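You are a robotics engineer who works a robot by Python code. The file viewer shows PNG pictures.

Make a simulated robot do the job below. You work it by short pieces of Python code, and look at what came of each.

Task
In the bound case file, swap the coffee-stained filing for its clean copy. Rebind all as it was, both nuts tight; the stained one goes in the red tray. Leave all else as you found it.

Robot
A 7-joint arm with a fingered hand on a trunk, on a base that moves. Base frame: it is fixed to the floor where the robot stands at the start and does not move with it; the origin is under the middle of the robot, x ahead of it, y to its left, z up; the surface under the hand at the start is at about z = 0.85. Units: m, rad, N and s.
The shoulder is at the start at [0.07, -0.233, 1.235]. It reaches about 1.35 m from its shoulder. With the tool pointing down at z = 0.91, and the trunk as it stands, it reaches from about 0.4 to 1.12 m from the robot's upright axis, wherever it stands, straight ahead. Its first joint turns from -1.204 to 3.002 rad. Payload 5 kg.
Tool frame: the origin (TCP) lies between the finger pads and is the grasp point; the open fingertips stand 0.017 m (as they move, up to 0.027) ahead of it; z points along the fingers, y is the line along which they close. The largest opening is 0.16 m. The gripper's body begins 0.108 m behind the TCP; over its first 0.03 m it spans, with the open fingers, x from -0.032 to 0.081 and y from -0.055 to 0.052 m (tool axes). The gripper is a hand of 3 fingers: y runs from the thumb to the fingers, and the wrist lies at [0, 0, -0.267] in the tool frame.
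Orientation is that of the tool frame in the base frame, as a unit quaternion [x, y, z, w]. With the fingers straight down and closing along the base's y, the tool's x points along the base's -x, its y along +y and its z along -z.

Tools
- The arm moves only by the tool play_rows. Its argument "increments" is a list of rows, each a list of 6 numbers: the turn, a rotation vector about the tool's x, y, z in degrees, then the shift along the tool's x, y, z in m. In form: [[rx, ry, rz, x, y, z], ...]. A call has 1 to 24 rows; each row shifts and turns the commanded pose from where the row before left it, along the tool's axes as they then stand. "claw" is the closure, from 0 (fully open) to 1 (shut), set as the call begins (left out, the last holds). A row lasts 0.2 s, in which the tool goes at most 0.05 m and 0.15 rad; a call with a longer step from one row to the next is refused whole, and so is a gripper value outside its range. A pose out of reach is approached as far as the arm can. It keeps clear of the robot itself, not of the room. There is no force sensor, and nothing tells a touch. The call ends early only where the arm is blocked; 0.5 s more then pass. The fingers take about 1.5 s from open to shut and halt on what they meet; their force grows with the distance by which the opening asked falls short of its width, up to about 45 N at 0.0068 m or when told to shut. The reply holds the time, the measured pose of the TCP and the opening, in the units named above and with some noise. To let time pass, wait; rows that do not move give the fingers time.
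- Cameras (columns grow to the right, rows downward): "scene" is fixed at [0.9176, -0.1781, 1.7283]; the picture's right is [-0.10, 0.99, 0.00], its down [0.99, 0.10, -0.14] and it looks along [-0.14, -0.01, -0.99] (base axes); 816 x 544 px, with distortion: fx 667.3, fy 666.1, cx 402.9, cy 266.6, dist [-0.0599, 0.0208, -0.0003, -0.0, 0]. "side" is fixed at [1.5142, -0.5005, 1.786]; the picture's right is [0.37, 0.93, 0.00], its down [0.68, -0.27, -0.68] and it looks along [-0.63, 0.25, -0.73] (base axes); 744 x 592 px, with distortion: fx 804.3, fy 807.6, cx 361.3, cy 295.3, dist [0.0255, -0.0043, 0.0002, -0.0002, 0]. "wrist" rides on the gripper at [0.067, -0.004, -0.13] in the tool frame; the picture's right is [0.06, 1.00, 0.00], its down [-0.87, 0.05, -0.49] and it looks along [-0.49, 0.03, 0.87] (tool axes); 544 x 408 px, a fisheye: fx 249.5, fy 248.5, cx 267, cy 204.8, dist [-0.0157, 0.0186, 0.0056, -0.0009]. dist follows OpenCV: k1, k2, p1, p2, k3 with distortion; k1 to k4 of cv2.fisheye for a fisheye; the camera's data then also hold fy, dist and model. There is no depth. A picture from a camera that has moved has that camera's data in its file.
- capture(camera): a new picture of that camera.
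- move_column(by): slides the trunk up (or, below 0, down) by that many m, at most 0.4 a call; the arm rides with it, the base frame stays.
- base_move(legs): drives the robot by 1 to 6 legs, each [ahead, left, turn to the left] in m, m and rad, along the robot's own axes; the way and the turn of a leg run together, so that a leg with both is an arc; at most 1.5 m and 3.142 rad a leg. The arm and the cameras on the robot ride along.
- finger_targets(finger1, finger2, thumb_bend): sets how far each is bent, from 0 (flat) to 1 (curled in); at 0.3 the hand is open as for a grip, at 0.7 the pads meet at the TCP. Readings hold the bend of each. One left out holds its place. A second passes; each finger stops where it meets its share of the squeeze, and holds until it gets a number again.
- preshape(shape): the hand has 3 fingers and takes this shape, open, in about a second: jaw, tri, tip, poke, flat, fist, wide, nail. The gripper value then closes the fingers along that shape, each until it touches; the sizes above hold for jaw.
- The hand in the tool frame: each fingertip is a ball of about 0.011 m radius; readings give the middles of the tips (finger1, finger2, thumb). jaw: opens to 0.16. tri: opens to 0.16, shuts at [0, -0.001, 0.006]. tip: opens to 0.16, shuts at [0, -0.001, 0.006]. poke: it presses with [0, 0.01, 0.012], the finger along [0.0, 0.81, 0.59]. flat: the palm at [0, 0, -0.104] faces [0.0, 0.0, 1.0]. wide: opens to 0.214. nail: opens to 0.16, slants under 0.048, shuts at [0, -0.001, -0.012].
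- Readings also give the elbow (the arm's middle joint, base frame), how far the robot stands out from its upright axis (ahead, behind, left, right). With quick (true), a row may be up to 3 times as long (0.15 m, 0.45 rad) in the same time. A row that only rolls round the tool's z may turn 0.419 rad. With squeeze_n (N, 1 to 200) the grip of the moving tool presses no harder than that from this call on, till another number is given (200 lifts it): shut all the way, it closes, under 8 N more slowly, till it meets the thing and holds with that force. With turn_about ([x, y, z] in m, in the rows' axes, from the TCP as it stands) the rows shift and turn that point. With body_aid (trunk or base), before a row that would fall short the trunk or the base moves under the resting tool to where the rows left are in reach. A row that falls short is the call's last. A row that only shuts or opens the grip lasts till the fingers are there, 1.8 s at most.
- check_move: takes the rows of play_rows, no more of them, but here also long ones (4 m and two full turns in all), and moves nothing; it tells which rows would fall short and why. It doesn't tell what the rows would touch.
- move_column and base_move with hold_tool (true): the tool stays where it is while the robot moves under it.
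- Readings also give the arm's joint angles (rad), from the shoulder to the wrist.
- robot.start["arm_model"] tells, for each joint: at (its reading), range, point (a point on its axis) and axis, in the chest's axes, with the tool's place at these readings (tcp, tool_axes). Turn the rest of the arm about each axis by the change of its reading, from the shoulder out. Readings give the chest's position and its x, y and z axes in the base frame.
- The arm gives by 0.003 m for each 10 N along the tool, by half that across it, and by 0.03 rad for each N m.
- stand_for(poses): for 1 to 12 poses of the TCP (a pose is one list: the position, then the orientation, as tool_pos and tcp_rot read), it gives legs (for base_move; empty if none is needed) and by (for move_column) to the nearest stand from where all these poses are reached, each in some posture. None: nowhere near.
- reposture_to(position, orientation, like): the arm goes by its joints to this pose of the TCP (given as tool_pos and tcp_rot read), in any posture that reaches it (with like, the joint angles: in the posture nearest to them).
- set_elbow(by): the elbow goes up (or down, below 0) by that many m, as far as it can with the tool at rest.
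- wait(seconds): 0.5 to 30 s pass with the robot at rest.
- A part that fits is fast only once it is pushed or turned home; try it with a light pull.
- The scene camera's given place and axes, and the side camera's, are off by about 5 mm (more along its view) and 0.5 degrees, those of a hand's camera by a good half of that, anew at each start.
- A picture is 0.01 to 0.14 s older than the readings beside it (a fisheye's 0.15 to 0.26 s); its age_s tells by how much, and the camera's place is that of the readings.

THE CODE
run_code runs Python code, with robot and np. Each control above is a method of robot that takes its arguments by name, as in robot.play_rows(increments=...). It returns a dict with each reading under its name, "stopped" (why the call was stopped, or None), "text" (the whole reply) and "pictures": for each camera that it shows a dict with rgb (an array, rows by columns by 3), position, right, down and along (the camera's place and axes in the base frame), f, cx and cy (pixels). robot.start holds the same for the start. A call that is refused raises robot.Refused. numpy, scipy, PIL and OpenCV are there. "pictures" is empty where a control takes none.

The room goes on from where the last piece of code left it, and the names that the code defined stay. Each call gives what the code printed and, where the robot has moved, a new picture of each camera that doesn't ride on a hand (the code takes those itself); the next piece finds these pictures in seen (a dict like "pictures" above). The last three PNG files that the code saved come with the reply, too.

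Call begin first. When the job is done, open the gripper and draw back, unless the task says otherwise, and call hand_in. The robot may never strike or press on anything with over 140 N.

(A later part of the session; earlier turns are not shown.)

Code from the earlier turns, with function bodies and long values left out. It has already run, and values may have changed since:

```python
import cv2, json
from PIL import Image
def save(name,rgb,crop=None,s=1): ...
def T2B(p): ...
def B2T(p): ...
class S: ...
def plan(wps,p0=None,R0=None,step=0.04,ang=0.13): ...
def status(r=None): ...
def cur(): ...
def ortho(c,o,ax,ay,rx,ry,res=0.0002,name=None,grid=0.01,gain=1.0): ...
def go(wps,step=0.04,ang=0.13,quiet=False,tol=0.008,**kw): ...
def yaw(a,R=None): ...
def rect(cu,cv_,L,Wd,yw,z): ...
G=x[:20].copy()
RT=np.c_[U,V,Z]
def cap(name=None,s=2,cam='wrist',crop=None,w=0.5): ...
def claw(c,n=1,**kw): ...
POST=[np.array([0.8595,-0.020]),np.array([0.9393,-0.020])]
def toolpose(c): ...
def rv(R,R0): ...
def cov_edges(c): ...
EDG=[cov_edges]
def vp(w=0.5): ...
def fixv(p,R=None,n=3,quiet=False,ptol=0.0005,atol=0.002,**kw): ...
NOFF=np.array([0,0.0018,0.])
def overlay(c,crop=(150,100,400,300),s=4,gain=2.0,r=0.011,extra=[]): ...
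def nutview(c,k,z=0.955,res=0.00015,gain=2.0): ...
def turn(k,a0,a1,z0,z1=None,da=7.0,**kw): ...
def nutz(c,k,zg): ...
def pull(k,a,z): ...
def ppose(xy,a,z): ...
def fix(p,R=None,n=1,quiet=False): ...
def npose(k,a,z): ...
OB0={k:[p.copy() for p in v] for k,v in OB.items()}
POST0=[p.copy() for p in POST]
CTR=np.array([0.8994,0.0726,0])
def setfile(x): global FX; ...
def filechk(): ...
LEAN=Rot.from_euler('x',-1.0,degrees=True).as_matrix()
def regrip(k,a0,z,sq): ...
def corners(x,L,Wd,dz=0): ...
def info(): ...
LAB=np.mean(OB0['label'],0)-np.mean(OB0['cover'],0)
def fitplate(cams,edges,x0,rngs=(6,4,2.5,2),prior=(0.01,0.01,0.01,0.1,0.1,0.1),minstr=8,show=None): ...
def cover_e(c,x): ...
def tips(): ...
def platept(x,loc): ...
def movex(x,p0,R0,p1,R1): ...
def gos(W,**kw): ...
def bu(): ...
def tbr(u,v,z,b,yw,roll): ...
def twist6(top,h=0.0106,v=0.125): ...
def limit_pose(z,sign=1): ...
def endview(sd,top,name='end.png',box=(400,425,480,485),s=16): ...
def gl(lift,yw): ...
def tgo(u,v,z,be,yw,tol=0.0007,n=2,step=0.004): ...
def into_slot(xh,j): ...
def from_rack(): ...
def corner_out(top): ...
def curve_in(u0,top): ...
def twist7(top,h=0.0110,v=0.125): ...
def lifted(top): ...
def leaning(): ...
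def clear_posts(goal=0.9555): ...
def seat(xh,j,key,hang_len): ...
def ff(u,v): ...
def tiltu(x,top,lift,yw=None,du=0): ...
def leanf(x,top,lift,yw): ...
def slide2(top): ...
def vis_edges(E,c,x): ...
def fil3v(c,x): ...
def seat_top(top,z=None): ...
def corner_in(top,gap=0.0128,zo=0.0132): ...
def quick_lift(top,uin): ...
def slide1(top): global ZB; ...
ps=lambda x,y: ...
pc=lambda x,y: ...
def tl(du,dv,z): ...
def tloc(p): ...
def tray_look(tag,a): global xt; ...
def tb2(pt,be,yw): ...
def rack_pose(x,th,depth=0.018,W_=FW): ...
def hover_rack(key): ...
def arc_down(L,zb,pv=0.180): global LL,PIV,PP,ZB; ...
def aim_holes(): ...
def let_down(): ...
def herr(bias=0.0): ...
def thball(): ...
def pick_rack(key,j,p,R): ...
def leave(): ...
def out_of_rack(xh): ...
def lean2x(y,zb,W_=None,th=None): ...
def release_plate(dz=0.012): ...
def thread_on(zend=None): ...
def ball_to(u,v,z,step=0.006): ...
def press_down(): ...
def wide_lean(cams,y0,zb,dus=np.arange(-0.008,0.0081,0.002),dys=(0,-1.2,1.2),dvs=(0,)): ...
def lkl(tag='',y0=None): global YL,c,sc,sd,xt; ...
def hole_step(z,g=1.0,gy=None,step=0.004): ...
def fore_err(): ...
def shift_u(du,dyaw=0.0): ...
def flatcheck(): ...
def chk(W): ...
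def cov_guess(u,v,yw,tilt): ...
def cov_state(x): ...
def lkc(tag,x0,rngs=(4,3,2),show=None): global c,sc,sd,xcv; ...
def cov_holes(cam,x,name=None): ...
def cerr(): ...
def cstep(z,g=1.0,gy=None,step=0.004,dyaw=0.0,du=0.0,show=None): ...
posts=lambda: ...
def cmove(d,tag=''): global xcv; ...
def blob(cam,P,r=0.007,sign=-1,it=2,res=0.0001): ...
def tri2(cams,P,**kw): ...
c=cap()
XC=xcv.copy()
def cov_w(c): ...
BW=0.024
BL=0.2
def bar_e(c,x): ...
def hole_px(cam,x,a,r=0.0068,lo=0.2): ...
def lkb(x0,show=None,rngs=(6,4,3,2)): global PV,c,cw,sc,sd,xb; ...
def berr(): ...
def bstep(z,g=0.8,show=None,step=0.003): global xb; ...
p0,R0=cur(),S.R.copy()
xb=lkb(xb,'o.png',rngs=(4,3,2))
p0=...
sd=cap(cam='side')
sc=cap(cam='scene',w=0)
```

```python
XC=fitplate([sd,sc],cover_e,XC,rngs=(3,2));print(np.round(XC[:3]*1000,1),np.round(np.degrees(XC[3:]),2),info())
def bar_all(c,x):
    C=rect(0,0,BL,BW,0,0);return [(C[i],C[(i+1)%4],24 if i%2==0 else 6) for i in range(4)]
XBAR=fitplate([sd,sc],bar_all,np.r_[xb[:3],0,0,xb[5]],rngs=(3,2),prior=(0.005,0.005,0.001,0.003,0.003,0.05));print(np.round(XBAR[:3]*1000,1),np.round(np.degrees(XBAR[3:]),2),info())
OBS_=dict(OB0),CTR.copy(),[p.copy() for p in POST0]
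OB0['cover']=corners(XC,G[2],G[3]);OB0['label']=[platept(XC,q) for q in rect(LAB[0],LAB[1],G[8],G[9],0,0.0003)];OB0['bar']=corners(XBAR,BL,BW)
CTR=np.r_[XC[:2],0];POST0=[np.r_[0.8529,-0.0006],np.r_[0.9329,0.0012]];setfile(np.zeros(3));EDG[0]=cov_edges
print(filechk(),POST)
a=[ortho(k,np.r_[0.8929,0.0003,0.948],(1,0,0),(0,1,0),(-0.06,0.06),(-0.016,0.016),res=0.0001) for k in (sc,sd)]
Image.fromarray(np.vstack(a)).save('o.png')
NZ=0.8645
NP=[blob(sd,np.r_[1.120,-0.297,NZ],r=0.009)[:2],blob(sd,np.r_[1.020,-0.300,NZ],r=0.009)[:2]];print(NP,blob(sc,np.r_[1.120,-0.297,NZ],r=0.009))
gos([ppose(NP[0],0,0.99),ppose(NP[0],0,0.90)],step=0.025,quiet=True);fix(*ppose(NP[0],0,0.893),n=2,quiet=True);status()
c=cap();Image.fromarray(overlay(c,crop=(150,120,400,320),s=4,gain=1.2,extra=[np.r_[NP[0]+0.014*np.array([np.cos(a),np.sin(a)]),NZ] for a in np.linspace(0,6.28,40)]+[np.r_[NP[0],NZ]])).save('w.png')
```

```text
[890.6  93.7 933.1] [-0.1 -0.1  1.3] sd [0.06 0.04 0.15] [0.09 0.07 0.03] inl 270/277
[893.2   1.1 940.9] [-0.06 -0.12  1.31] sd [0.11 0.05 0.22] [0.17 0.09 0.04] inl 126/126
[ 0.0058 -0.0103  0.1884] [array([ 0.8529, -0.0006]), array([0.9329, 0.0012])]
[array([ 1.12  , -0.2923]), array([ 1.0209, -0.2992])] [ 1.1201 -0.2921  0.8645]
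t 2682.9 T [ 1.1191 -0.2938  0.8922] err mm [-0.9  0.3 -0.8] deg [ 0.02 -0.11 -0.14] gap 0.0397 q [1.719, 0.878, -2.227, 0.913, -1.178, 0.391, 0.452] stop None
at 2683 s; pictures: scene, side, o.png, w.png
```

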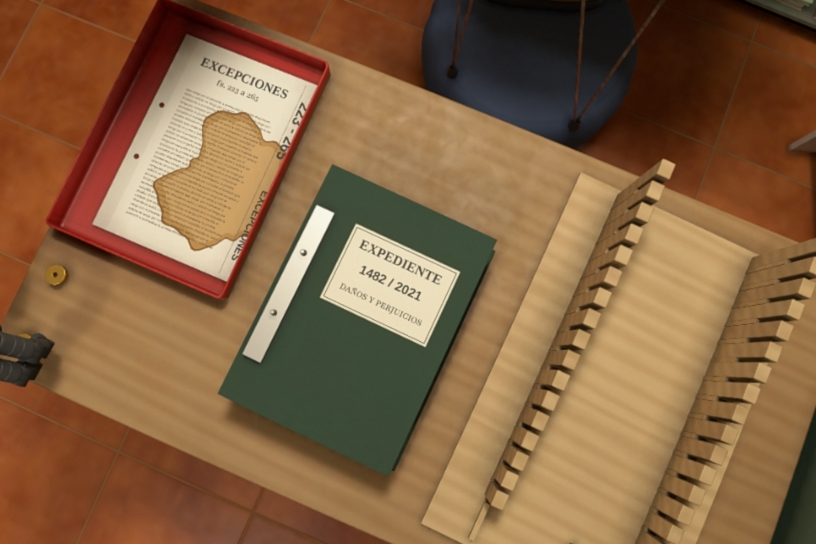

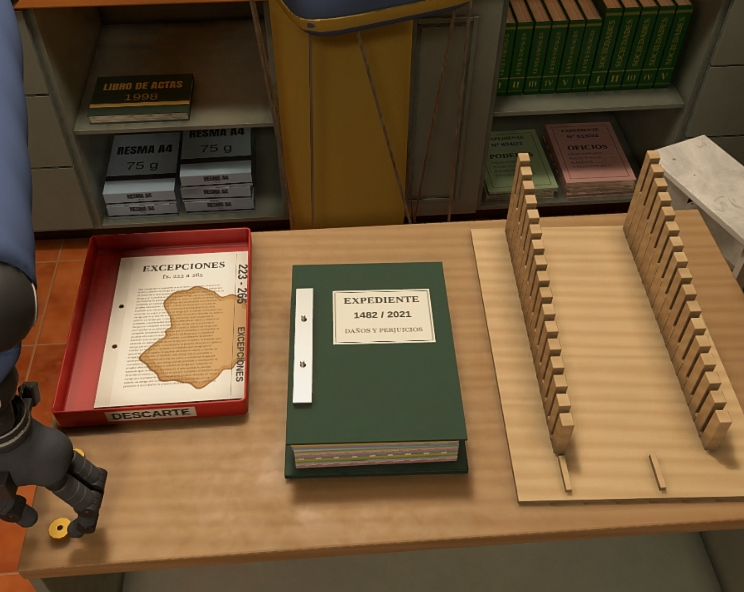

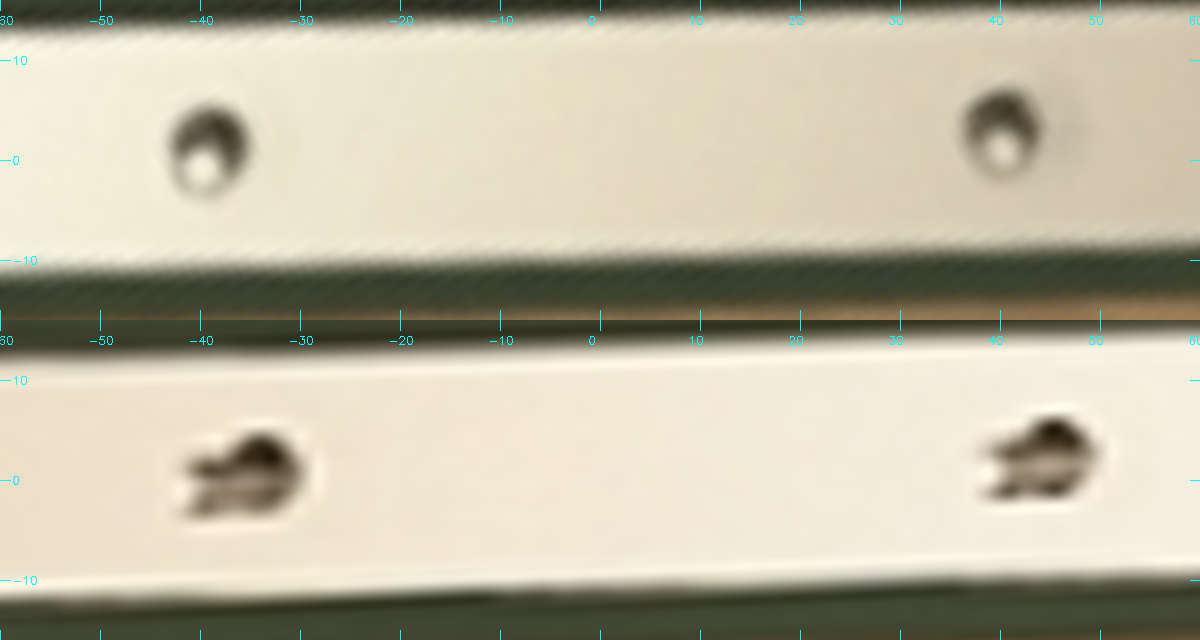

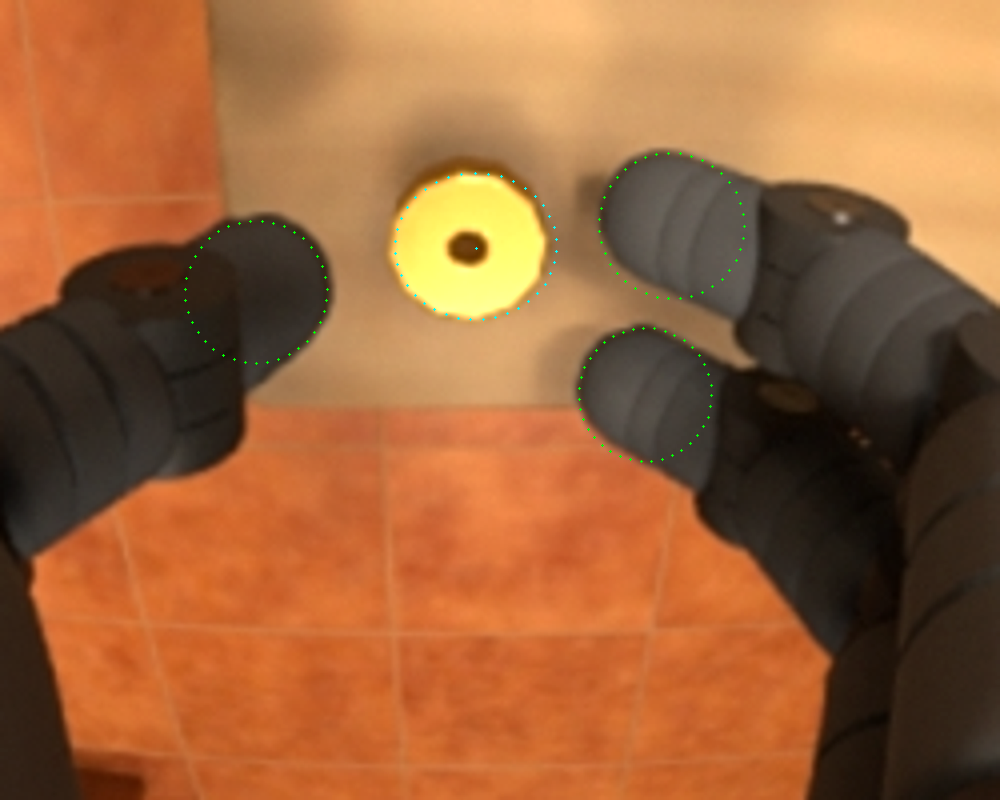

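```python
POST0=[np.r_[0.8530,-0.0005],np.r_[0.9330,0.0012]];setfile(FX)
def nut_rel(c,zt,guess):
    "nut hole on the plane z=zt, minus the tool position, both by the hand camera's own pose"
    P=blob(c,np.r_[guess,zt],r=0.008);p,R=toolpose(c);return P,B2T(p),R
def centre_on(xy,zt,z,n=2):
    for i in range(n):
        c=cap();P,p,R=nut_rel(c,zt,xy);want=P[:2]-B2T(R@NOFF)[:2];d=want-p[:2];print('off',np.round(d*1000,1),'z',round(p[2],4))
        if i<n-1 or z!=cur()[2]: go([(np.r_[cur()[:2]+0.8*d,z],None)],step=0.005,quiet=True)
    return c
centre_on(NP[0],NZ,0.878,2)
c=centre_on(NP[0],NZ,0.8690,1);cap();status()
claw(1,3,squeeze_n=18);status();print(tips())
go([(cur()+[0,0,0.016],None)],step=0.004,quiet=True);c=cap();status();print(tips())
Image.fromarray(overlay(c,crop=(170,130,370,290),s=5,gain=1.1)).save('w.png')
```

```text
off [ 0.5 -1. ] z 0.8921
off [0.8 0.3] z 0.8774
off [0.4 0.3] z 0.8773
t 2688.0 T [ 1.1204 -0.2954  0.8681] err mm [-0.9 -1.  -0.9] deg [-0.    0.   -0.14] gap 0.0404 q [1.677, 0.873, -2.19, 0.885, -1.176, 0.379, 0.436] stop None
t 2689.3 T [ 1.1199 -0.2962  0.8686] err mm [-1.3 -1.7 -0.4] deg [-0.36  0.05 -0.25] gap 0.0151 q [1.679, 0.871, -2.192, 0.885, -1.178, 0.375, 0.436] stop None
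[[15.0, 18.6, 5.8], [-14.7, 18.8, 7.6], [-0.4, -21.6, 5.4]]
t 2690.9 T [ 1.119  -0.2948  0.8829] err mm [-2.3 -0.3 -2.1] deg [-0.    0.   -0.14] gap 0.0155 q [1.7, 0.88, -2.189, 0.897, -1.197, 0.374, 0.431] stop None
[[15.4, 17.4, 6.1], [-14.8, 17.8, 5.8], [-0.7, -19.2, 3.9]]
at 2691 s; pictures: scene, side, w.png
```

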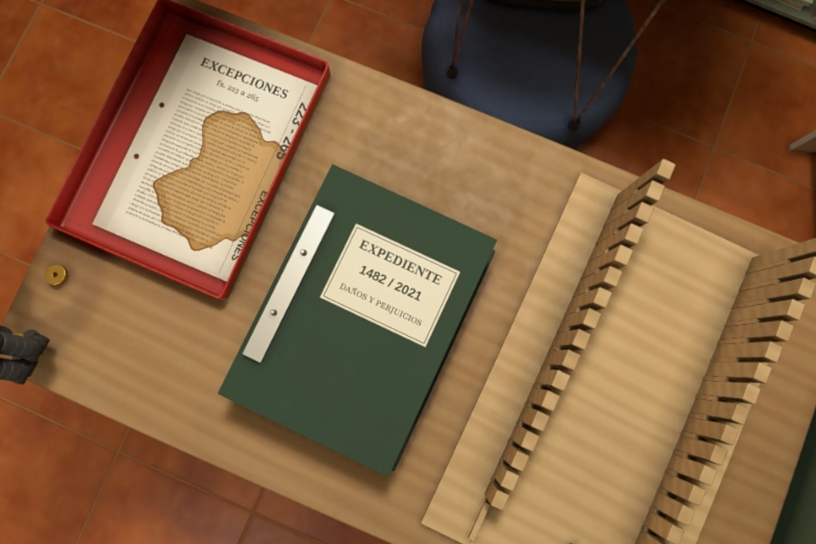

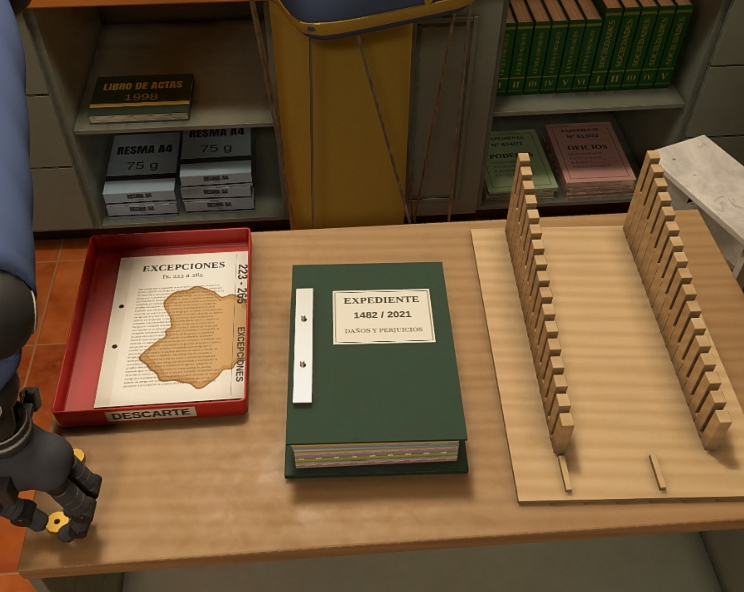

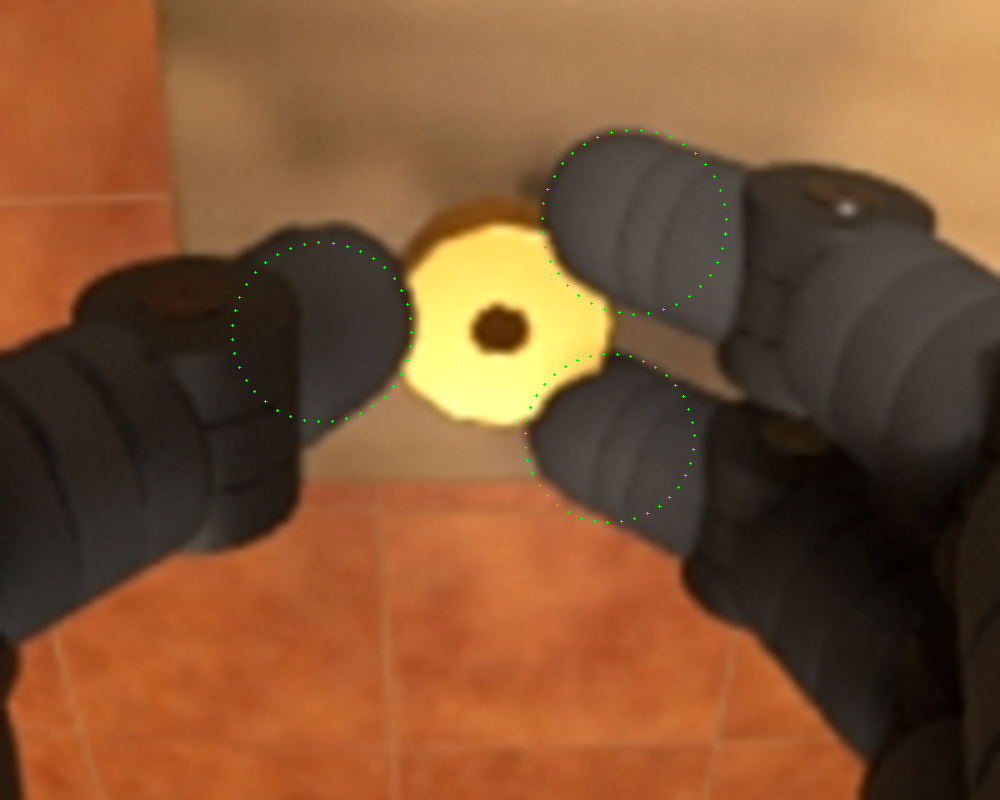

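```python
LEAN=np.eye(3)
go([(cur()+[0,0,0.04],None)],step=0.01,quiet=True)
gos([(np.r_[cur()[:2],1.0],None),npose(0,0,1.0),npose(0,0,0.984)],step=0.018,quiet=True)
c=fixv(*npose(0,0,0.984),n=2);sd=cap(cam='side',w=0);sc=cap(cam='scene',w=0);print(tips(),S.last['finger_gap'])
X,r=tri2([c,sd],np.r_[POST[0],0.9795],r=0.007);print('nut top centre',np.round(X*1000,1),r)
ims=[ortho(k,X,(0,1,0),(-1,0,0),(-0.025,0.025),(-0.025,0.025),res=0.00008,gain=g) for k,g in ((c,1.0),(sd,1.5))]
for im in ims: cv2.circle(im,(312,312),175,(0,255,255),1);cv2.circle(im,(312,312),45,(0,255,255),1)
Image.fromarray(np.hstack(ims)).save('o.png');save('w.png',c['rgb'],None,2)
```

```text
fixv 2 [ 0.21 -0.56 -0.64] [-0.03  0.29 -0.07]
[[15.4, 17.4, 6.1], [-14.6, 17.1, 6.3], [1.1, -19.0, 5.2]] 0.0151
nut top centre [852.2  -0.4 979.3] [array([0.1, 0. ]), array([-0.1,  0.1])]
at 2702 s; pictures: scene, side, o.png, w.png
```

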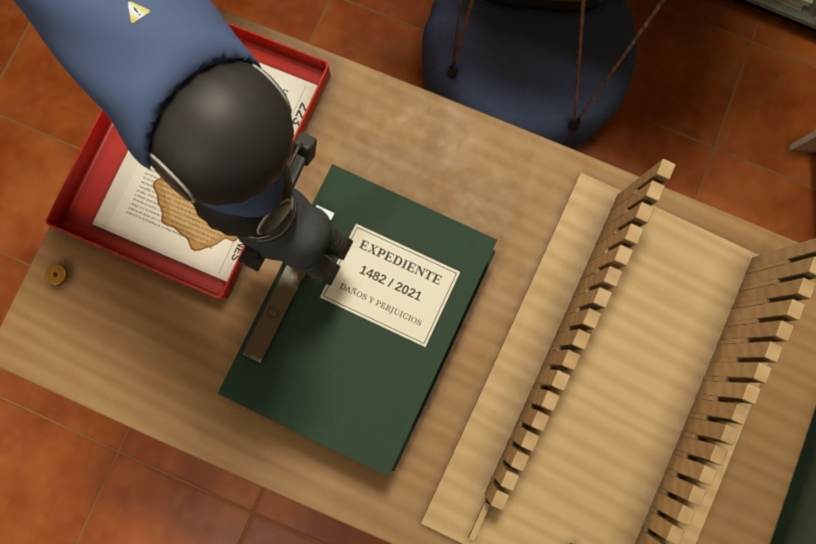

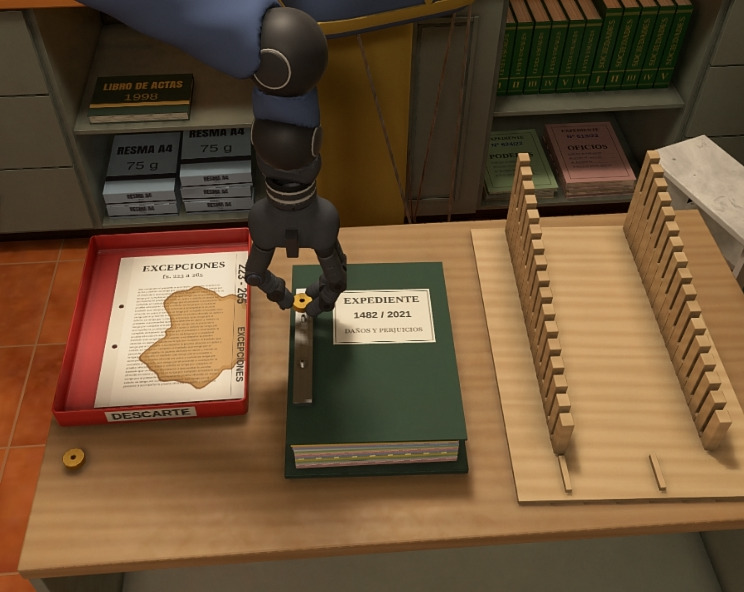

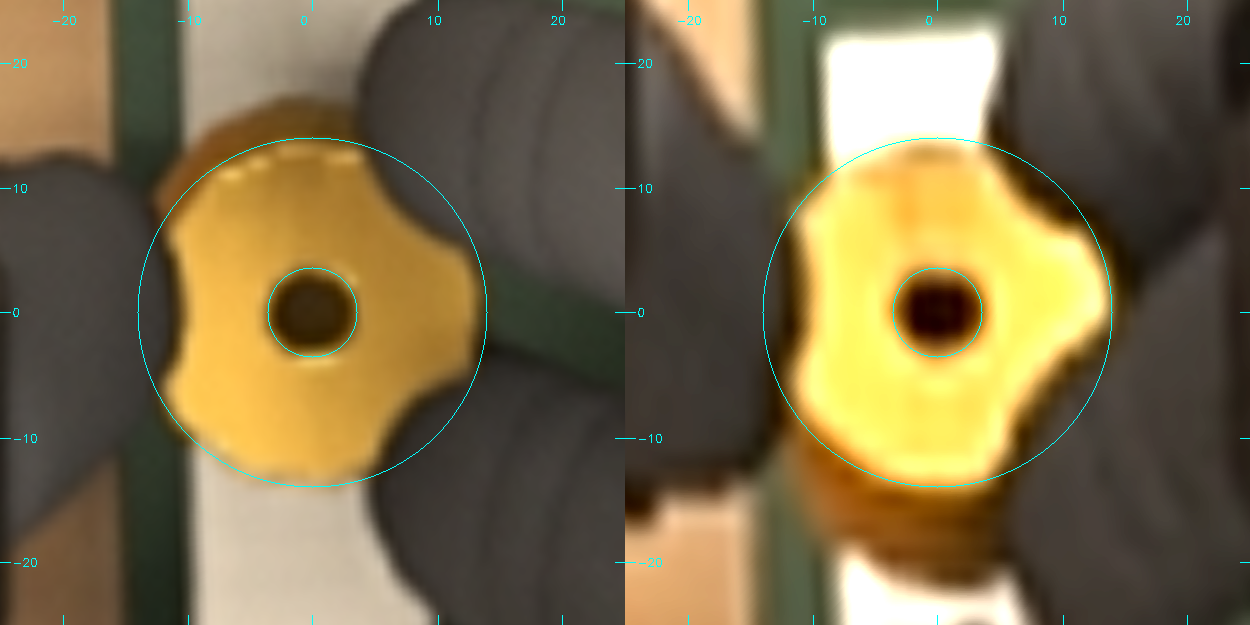

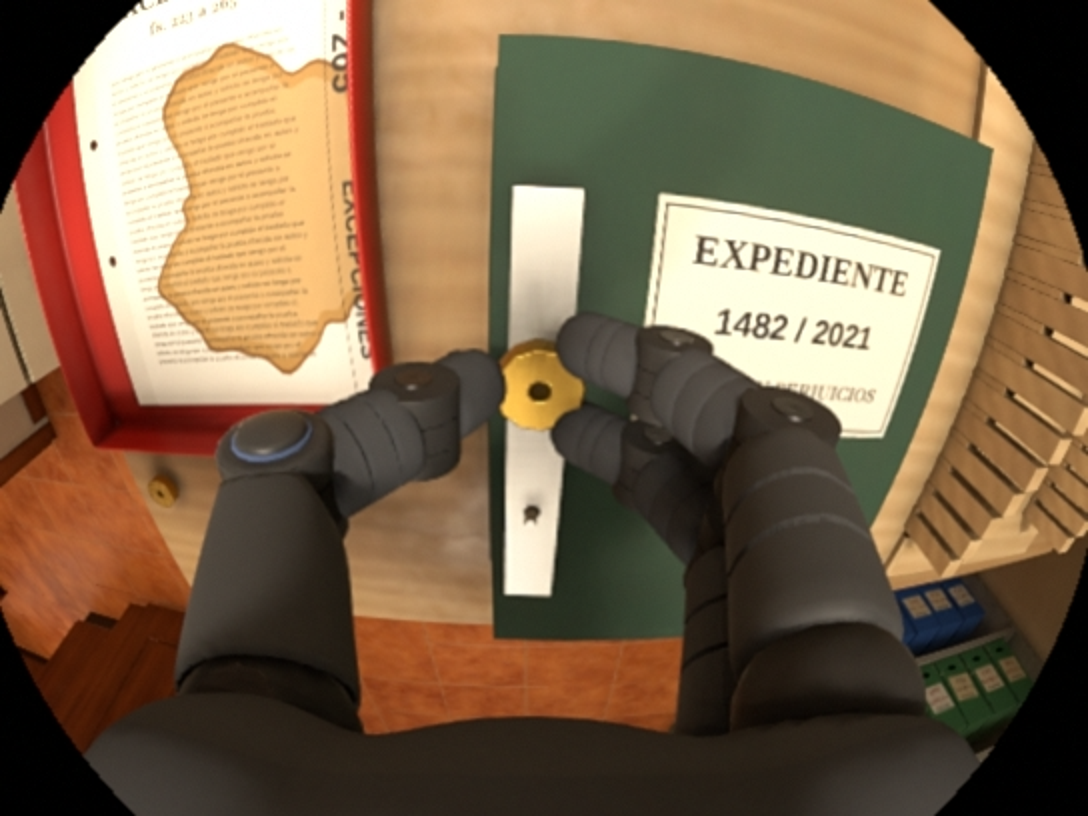

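```python
def nutpos(guess,show=None):
    global c,sd,cw
    p,R,cw=vp();c=cw;sd=cap(cam='side',w=0);X,r=tri2([cw,sd],guess,r=0.007,it=2);S.pv=p
    if show:
        ims=[ortho(k,X,(0,1,0),(-1,0,0),(-0.025,0.025),(-0.025,0.025),res=0.0001,gain=g) for k,g in ((cw,1.0),(sd,1.5))]
        for im in ims: cv2.circle(im,(250,250),140,(0,255,255),1);cv2.circle(im,(250,250),36,(0,255,255),1)
        Image.fromarray(np.hstack(ims)).save(show)
    return X,np.abs(r).max()
def nstep(k,ztop,g=0.8,show=None):
    global XN
    d=np.r_[g*(POST[k]-XN[:2]),ztop-XN[2]];go([(cur()+d,None)],step=0.003,quiet=True)
    XN,r=nutpos(XN+d,show);print('nut-post',np.round((XN[:2]-POST[k])*1000,1),'top',round(XN[2]*1000,1),'res',r,'tcp vis',round(S.pv[2]*1000,1),'cmd',round(cur()[2]*1000,1),'gap',S.last['finger_gap'])
XN=X
for z in (0.971,0.967): nstep(0,z)
for i in range(3):
    if np.abs(XN[:2]-POST[0]).max()<0.00045: break
    nstep(0,0.9663,0.6)
nstep(0,0.9635,0.5);nstep(0,0.961,0.5,show='o.png')
```

```text
nut-post [0.9 0.7] top 970.4 res 0.1 tcp vis 974.4 cmd 975.7 gap 0.0151
nut-post [ 0.1 -0.1] top 967.7 res 0.1 tcp vis 971.7 cmd 972.3 gap 0.0151
nut-post [ 0.4 -0.4] top 963.4 res 0.1 tcp vis 967.4 cmd 968.1 gap 0.0151
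nut-post [0.7 0.7] top 961.8 res 0.1 tcp vis 965.8 cmd 965.7 gap 0.0151
at 2707 s; pictures: scene, side, o.png
```

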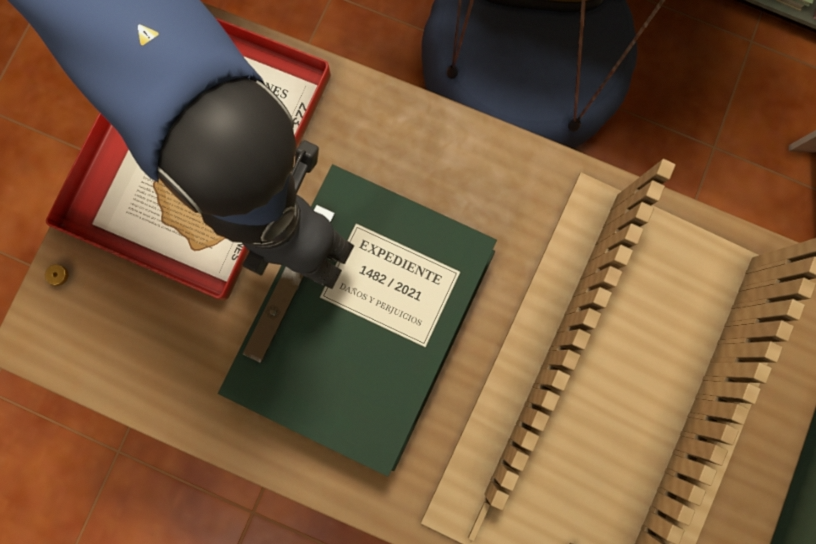

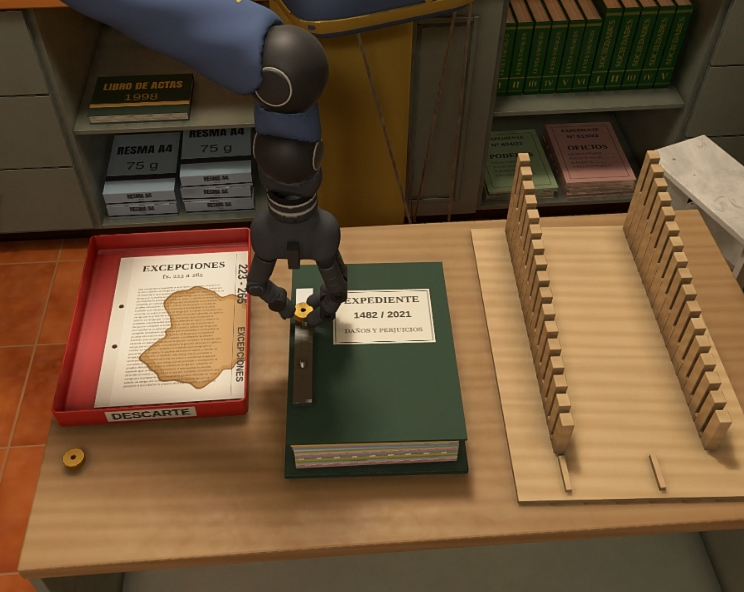

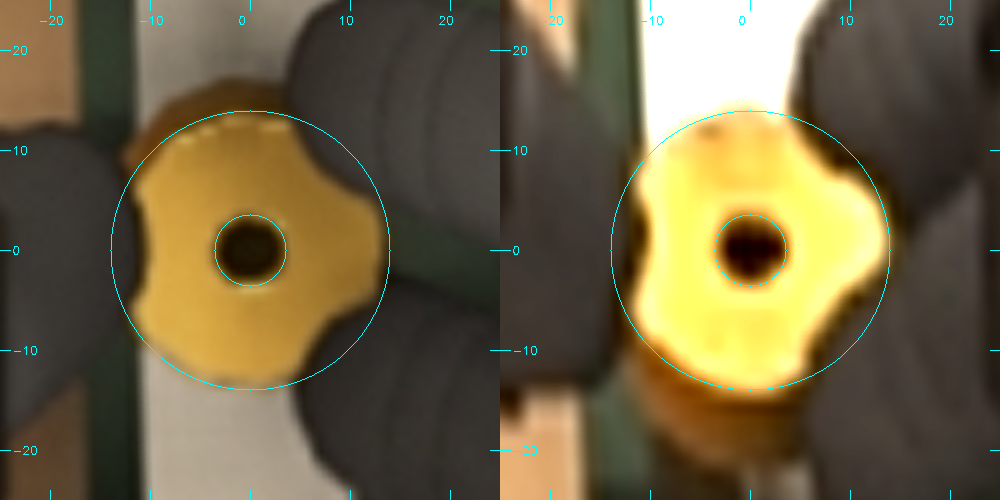

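```python
nstep(0,0.9600,0.7);nstep(0,0.9588,0.6);nstep(0,0.9582,0.6,show='o.png');print(tips());print(filechk())
```

```text
nut-post [-0.3  0.1] top 959.1 res 0.1 tcp vis 963.3 cmd 963.9 gap 0.015
nut-post [-0.3  0.1] top 959.1 res 0.1 tcp vis 963.3 cmd 963.6 gap 0.015
nut-post [-0.3  0.1] top 959.1 res 0.1 tcp vis 963.0 cmd 962.6 gap 0.0151
[[14.8, 16.2, 5.7], [-14.6, 17.1, 6.3], [1.1, -19.0, 5.2]]
[ 0.0158 -0.0047  0.3178]
at 2710 s; pictures: scene, side, o.png
```

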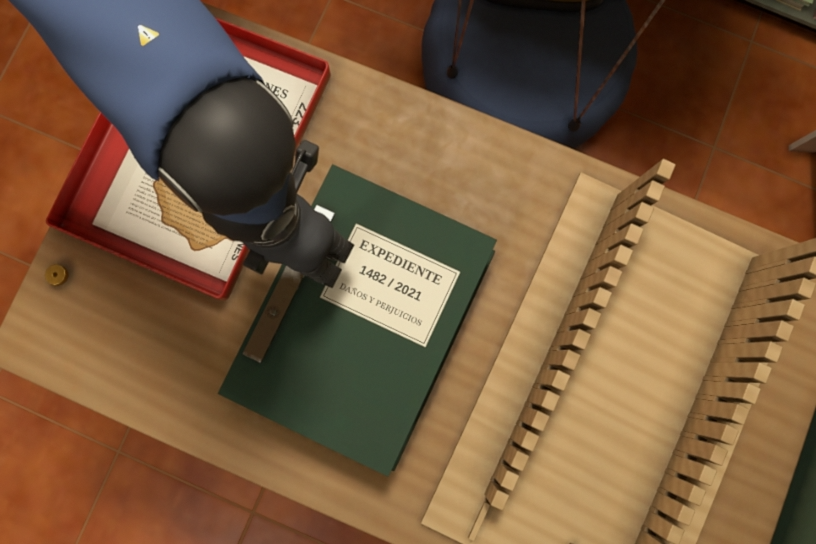

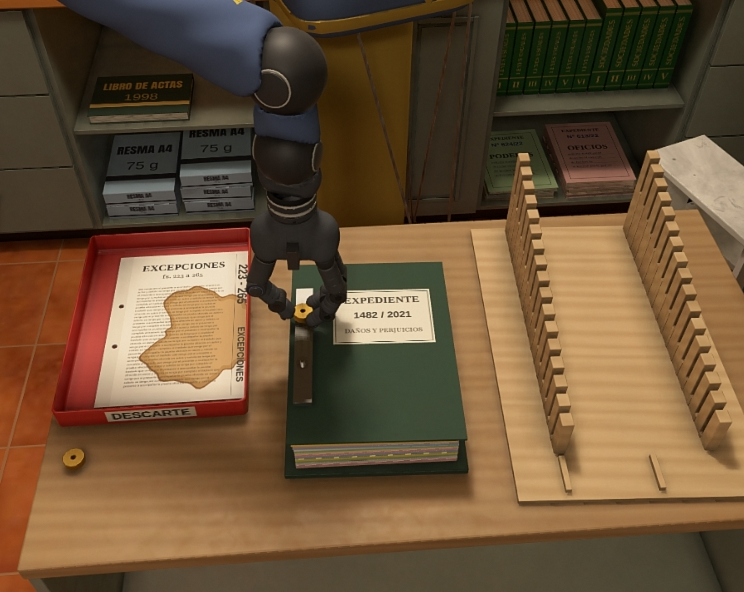

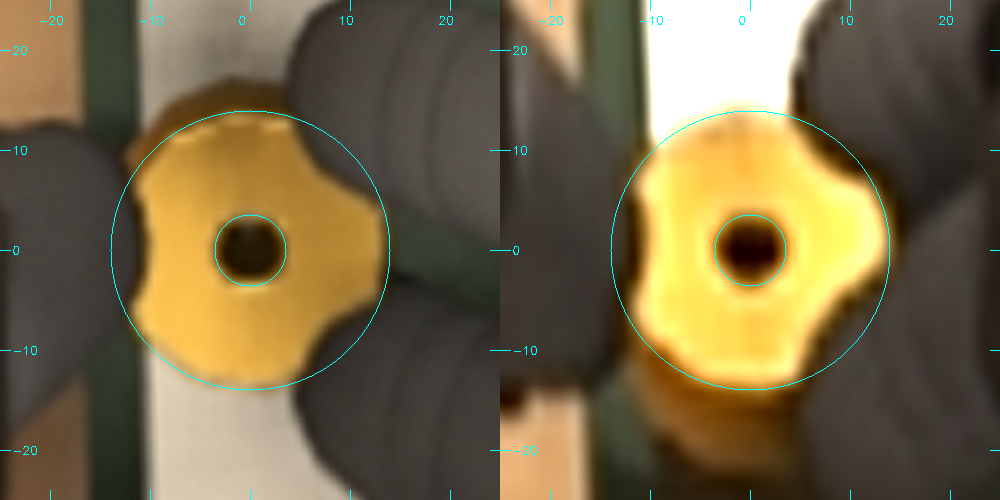

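```python
p,R,cw=vp();off=RT.T@R;off=off.T@(np.r_[POST[0],XN[2]]-p);print('nut in tool',np.round(off*1000,1),np.round(rv(R,yaw(0)),2))
NOFF0=NOFF.copy();NOFF=np.r_[off[0],off[1],0]
S.p=T2B(p-[0,0,0.0004]);S.R=yaw(0)
turn(0,0,-85,0.9622,0.9618,tol=0.006);S.a=-85;status();p,R,cw=vp();print(np.round((p-cur())*1000,1),np.round(rv(R,S.R),2),tips())
d,zz,c=pull(0,-85,0.9622);print('pull gives',d,zz,nutz(c,0,0.958),filechk())
Image.fromarray(nutview(c,0,0.959,res=0.0001,gain=1.2)).save('o.png')
```

```text
nut in tool [0.7 2.3 3.9] [ 0.11  0.2  -0.12]
t 2713.1 T [0.8507 0.0009 0.962 ] err mm [-0.1  2.3  0.2] deg [-0.35  0.09  0.11] gap 0.0153 q [1.845, 0.948, -2.009, 1.888, -1.328, 0.079, 2.763] stop None
[-0.1 -0.7  1.5] [-0.11  0.1  -0.02] [[15.2, 16.8, 6.0], [-14.6, 17.1, 6.3], [1.1, -19.0, 5.2]]
pull gives 0.47623920783823603 0.9634648658438555 0.9597499999999993 [-0.0029 -0.0313  0.2834]
at 2716 s; pictures: scene, side, o.png
```

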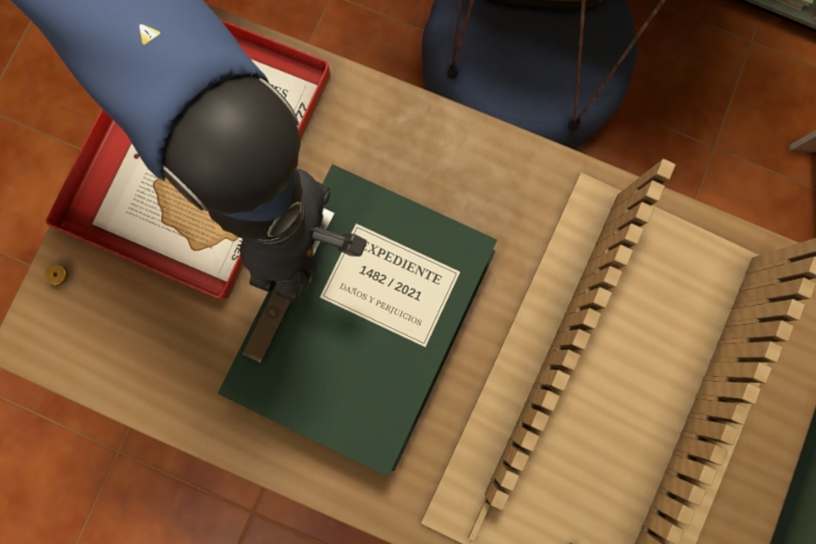

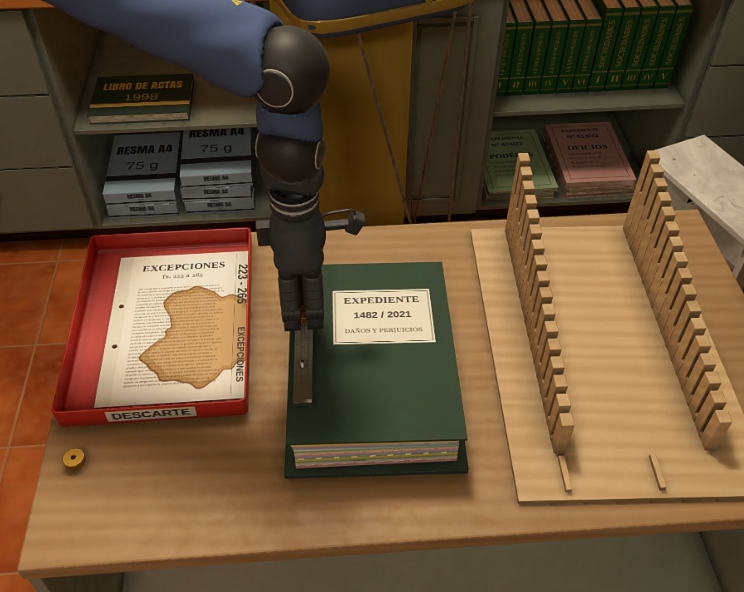

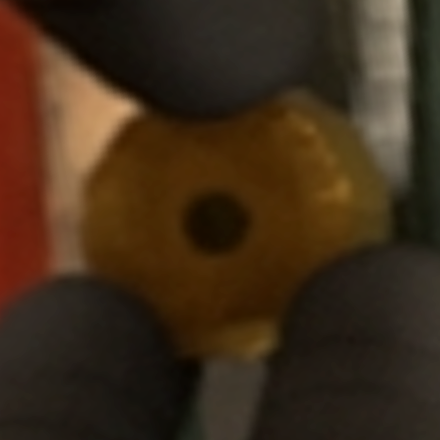

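```python
NOFF=NOFF0.copy()
def lag():
    p,R,cw=vp();S.pv=p;S.cw=cw;return rv(R,S.R)[2],p
def stroke(k,top,a0=228,marks=(150,75,0,-85),sq=18,zmin=0.9606):
    z=max(top+0.0042,zmin);regrip(k,a0,z,sq);a=a0;l0,p=lag();print('  lag at grip',round(l0,2),tips())
    for m in marks:
        top1=top+(m-a)/360*0.001;z1=max(top1+0.0040,zmin);turn(k,a,m,z,z1,tol=0.006);a=m;z=z1;top=top1;S.a=a
        l,p=lag();s=''
        if m==0:
            X,r=nutpos(np.r_[POST[k],top]);s='nut %s res %s'%(np.round((X-np.r_[POST[k],0])*1000,2),r)
        d=filechk();print('  yaw',a,'lag',round(l,2),'off',np.round((p-cur())*1000,1),'gap',S.last['finger_gap'],'file',np.round(d,1),'top exp',round(top*1000,2),s)
        if abs(l-l0)>1.2 or np.abs(d[:2]).max()>0.7 or S.last['finger_gap']<0.012: print('resists');break
    return top
top=0.9591-85/360*0.001
top=stroke(0,top);top=stroke(0,top)
Image.fromarray(nutview(S.cw,0,top,res=0.0001,gain=1.5)).save('o.png')
```

```text
grip [0.28 0.19 0.29] 0.017
  lag at grip 0.03 [[14.0, 16.2, 6.4], [-14.4, 18.7, 6.5], [-0.1, -18.8, 3.9]]
  yaw 150 lag -0.22 off [1.2 1.2 1. ] gap 0.0161 file [-0.  -0.   0.4] top exp 958.65 
  yaw 75 lag -0.1 off [1.2 0.3 0.5] gap 0.0154 file [-0.  -0.   0.3] top exp 958.44 
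  yaw 0 lag -0.38 off [ 0.3 -0.1 -0.1] gap 0.0155 file [-0.   0.   0.3] top exp 958.23 nut [ -0.05   0.13 958.5 ] res 0.1
  yaw -85 lag -0.19 off [-0.1 -0.4  0.8] gap 0.0149 file [-0.   0.   0.3] top exp 957.99 
grip [ 0.33  0.33 -0.27] 0.0156
  lag at grip 0.22 [[14.7, 16.0, 6.5], [-15.1, 18.8, 5.6], [-0.9, -18.2, 5.5]]
  yaw 150 lag 0.15 off [0.9 0.7 0.2] gap 0.0146 file [0.  0.  0.4] top exp 957.78 
  yaw 75 lag -0.04 off [ 1.   0.4 -0.3] gap 0.0141 file [-0.   0.1  0.2] top exp 957.57 
  yaw 0 lag -0.2 off [ 0.6  0.5 -0.9] gap 0.0146 file [-0.   0.1  0.2] top exp 957.36 nut [ -0.04   0.21 957.6 ] res 0.1
  yaw -85 lag -0.16 off [ 0.2 -0.7 -0.1] gap 0.0138 file [0.  0.1 0.3] top exp 957.12
at 2778 s; pictures: scene, side, o.png
```

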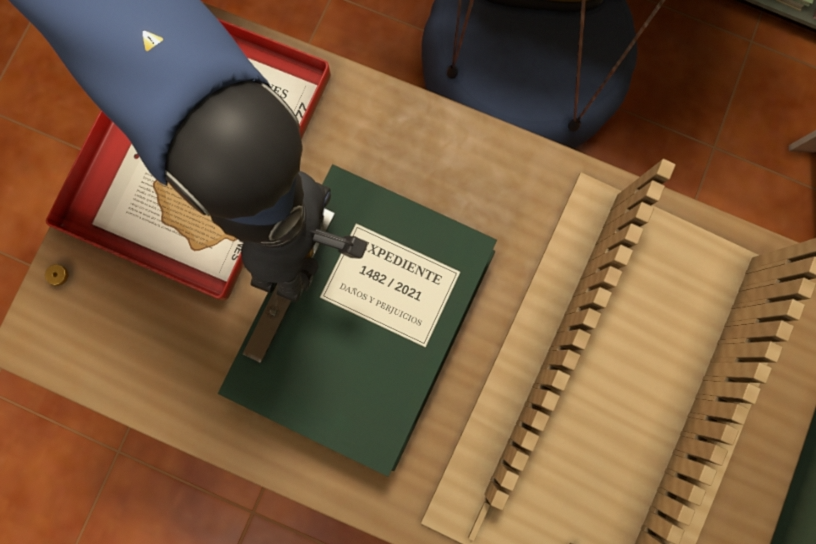

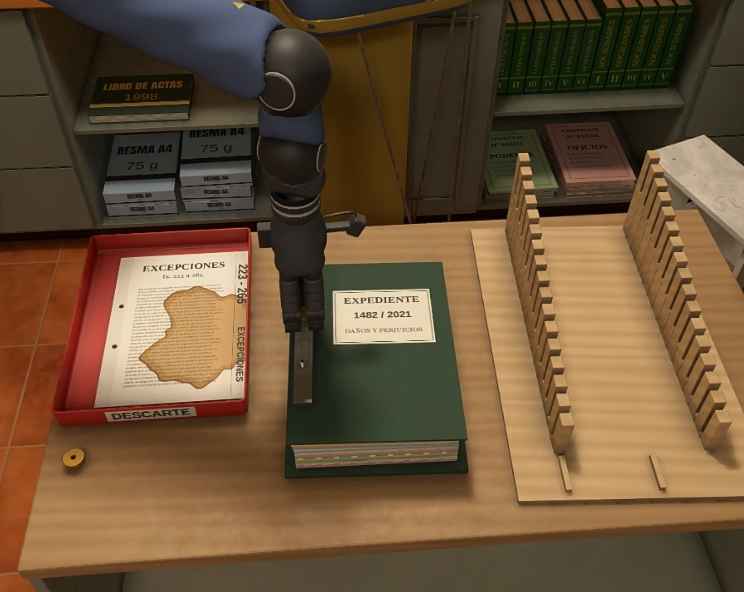

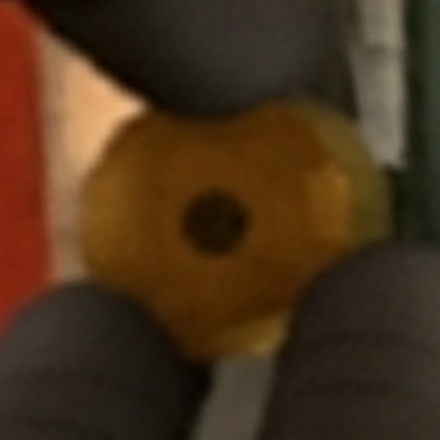

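```python
top+=0.00024
top=stroke(0,top)
top=stroke(0,top,marks=(190,150,110,75,40,0,-30,-60,-85))
Image.fromarray(nutview(S.cw,0,top,res=0.0001,gain=1.5)).save('o.png')
```

```text
grip [0.6  0.02 0.14] 0.0156
  lag at grip 0.4 [[15.3, 16.0, 6.0], [-14.8, 19.6, 5.4], [-0.2, -19.6, 5.3]]
  yaw 150 lag 0.29 off [0.9 0.7 0.5] gap 0.0144 file [0.  0.1 0.3] top exp 957.15 
  yaw 75 lag 0.18 off [ 1.1  0.  -0.2] gap 0.0144 file [-0.   0.1  0.2] top exp 956.94 
  yaw 0 lag 0.18 off [ 0.4 -0.3 -0.6] gap 0.0145 file [-0.   0.1  0.2] top exp 956.73 nut [  0.01   0.23 956.99] res 0.2
  yaw -85 lag -0.11 off [ 0.  -0.3 -0. ] gap 0.015 file [-0.   0.1  0.2] top exp 956.5 
grip [ 0.1  -0.25 -0.48] 0.0149
  lag at grip 0.47 [[14.4, 17.7, 5.9], [-15.1, 18.4, 5.8], [0.5, -19.1, 5.4]]
  yaw 190 lag 0.49 off [-0.1  1.  -0.1] gap 0.0154 file [0.  0.1 0.2] top exp 956.39 
  yaw 150 lag 0.22 off [0.4 0.8 0.2] gap 0.0147 file [0.  0.1 0.4] top exp 956.28 
  yaw 110 lag 0.18 off [0.6 0.8 0. ] gap 0.0146 file [-0.   0.1  0.3] top exp 956.17 
  yaw 75 lag 0.13 off [ 1.   0.5 -0.3] gap 0.0146 file [-0.   0.1  0.2] top exp 956.07 
  yaw 40 lag 0.29 off [ 0.8  0.2 -0.6] gap 0.0146 file [-0.   0.1  0.1] top exp 955.97 
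  yaw 0 lag 0.29 off [ 0.6 -0.4 -0.9] gap 0.0147 file [-0.   0.1  0.1] top exp 955.86 nut [  0.11   0.26 956.24] res 0.2
  yaw -30 lag 0.14 off [ 0.1 -0.9 -0.7] gap 0.0148 file [-0.   0.1  0.1] top exp 955.78 
  yaw -60 lag 0.1 off [-0.  -0.7 -0.3] gap 0.0148 file [-0.   0.1  0.1] top exp 955.7 
  yaw -85 lag 0.02 off [-0.1 -0.8 -0.2] gap 0.0123 file [-0.1  0.1  0.2] top exp 955.63
at 2845 s; pictures: scene, side, o.png
```

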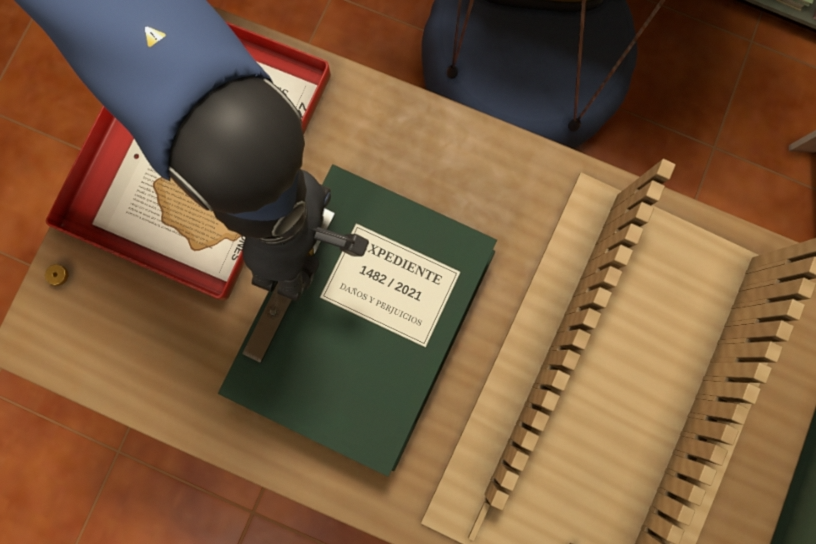

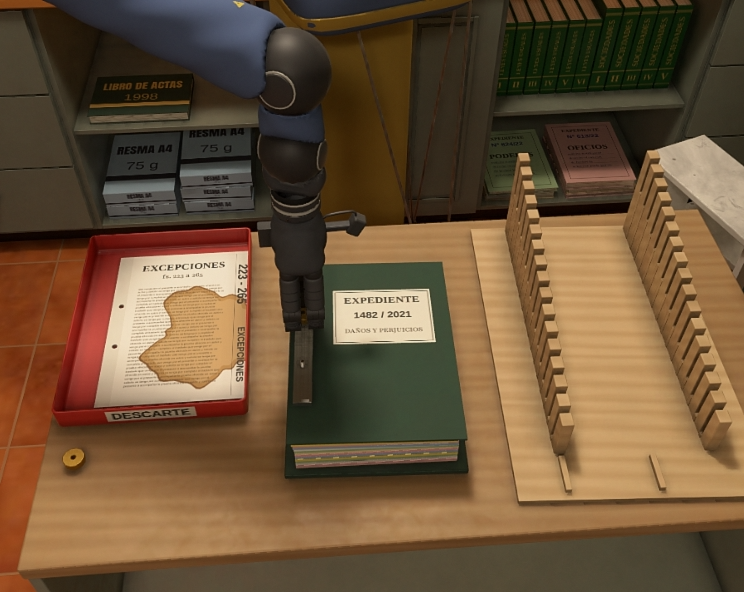

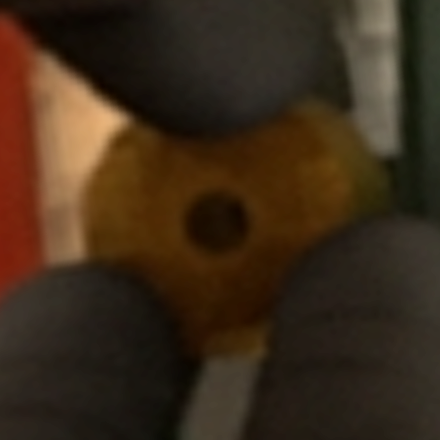

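```python
TOPN=[0.9560,None]
def off_nut(k):
    claw(0.75,1);go([(cur()+[0,0,0.010],None)],step=0.005,quiet=True);go([(cur()+[0,0,0.025],None)],step=0.013,quiet=True)
    turn(k,S.a,0,cur()[2],1.0,da=7.4);S.a=0
off_nut(0)
X,r=nutpos(np.r_[POST[0],0.956]);print(np.round(X*1000,2),r,filechk())
gos([ppose(NP[1],0,1.0),ppose(NP[1],0,0.90)],step=0.025,quiet=True);fix(*ppose(NP[1],0,0.893),n=2,quiet=True);status()
c=centre_on(NP[1],NZ,0.878,2)
Image.fromarray(overlay(c,crop=(130,100,420,340),s=3,gain=1.2)).save('w.png')
```

```text
[853.26  -0.18 956.1 ] 0.2 [-0.0152  0.1284  0.1257]
t 2858.2 T [ 1.0218 -0.3008  0.8921] err mm [ 0.8  0.3 -0.9] deg [-0.07 -0.25 -0.02] gap 0.0398 q [1.812, 1.084, -2.208, 1.297, -1.185, 0.213, 0.585] stop None
off [-1.6 -0.9] z 0.8921
off [ 0.2 -1. ] z 0.8762
at 2861 s; pictures: scene, side, w.png
```

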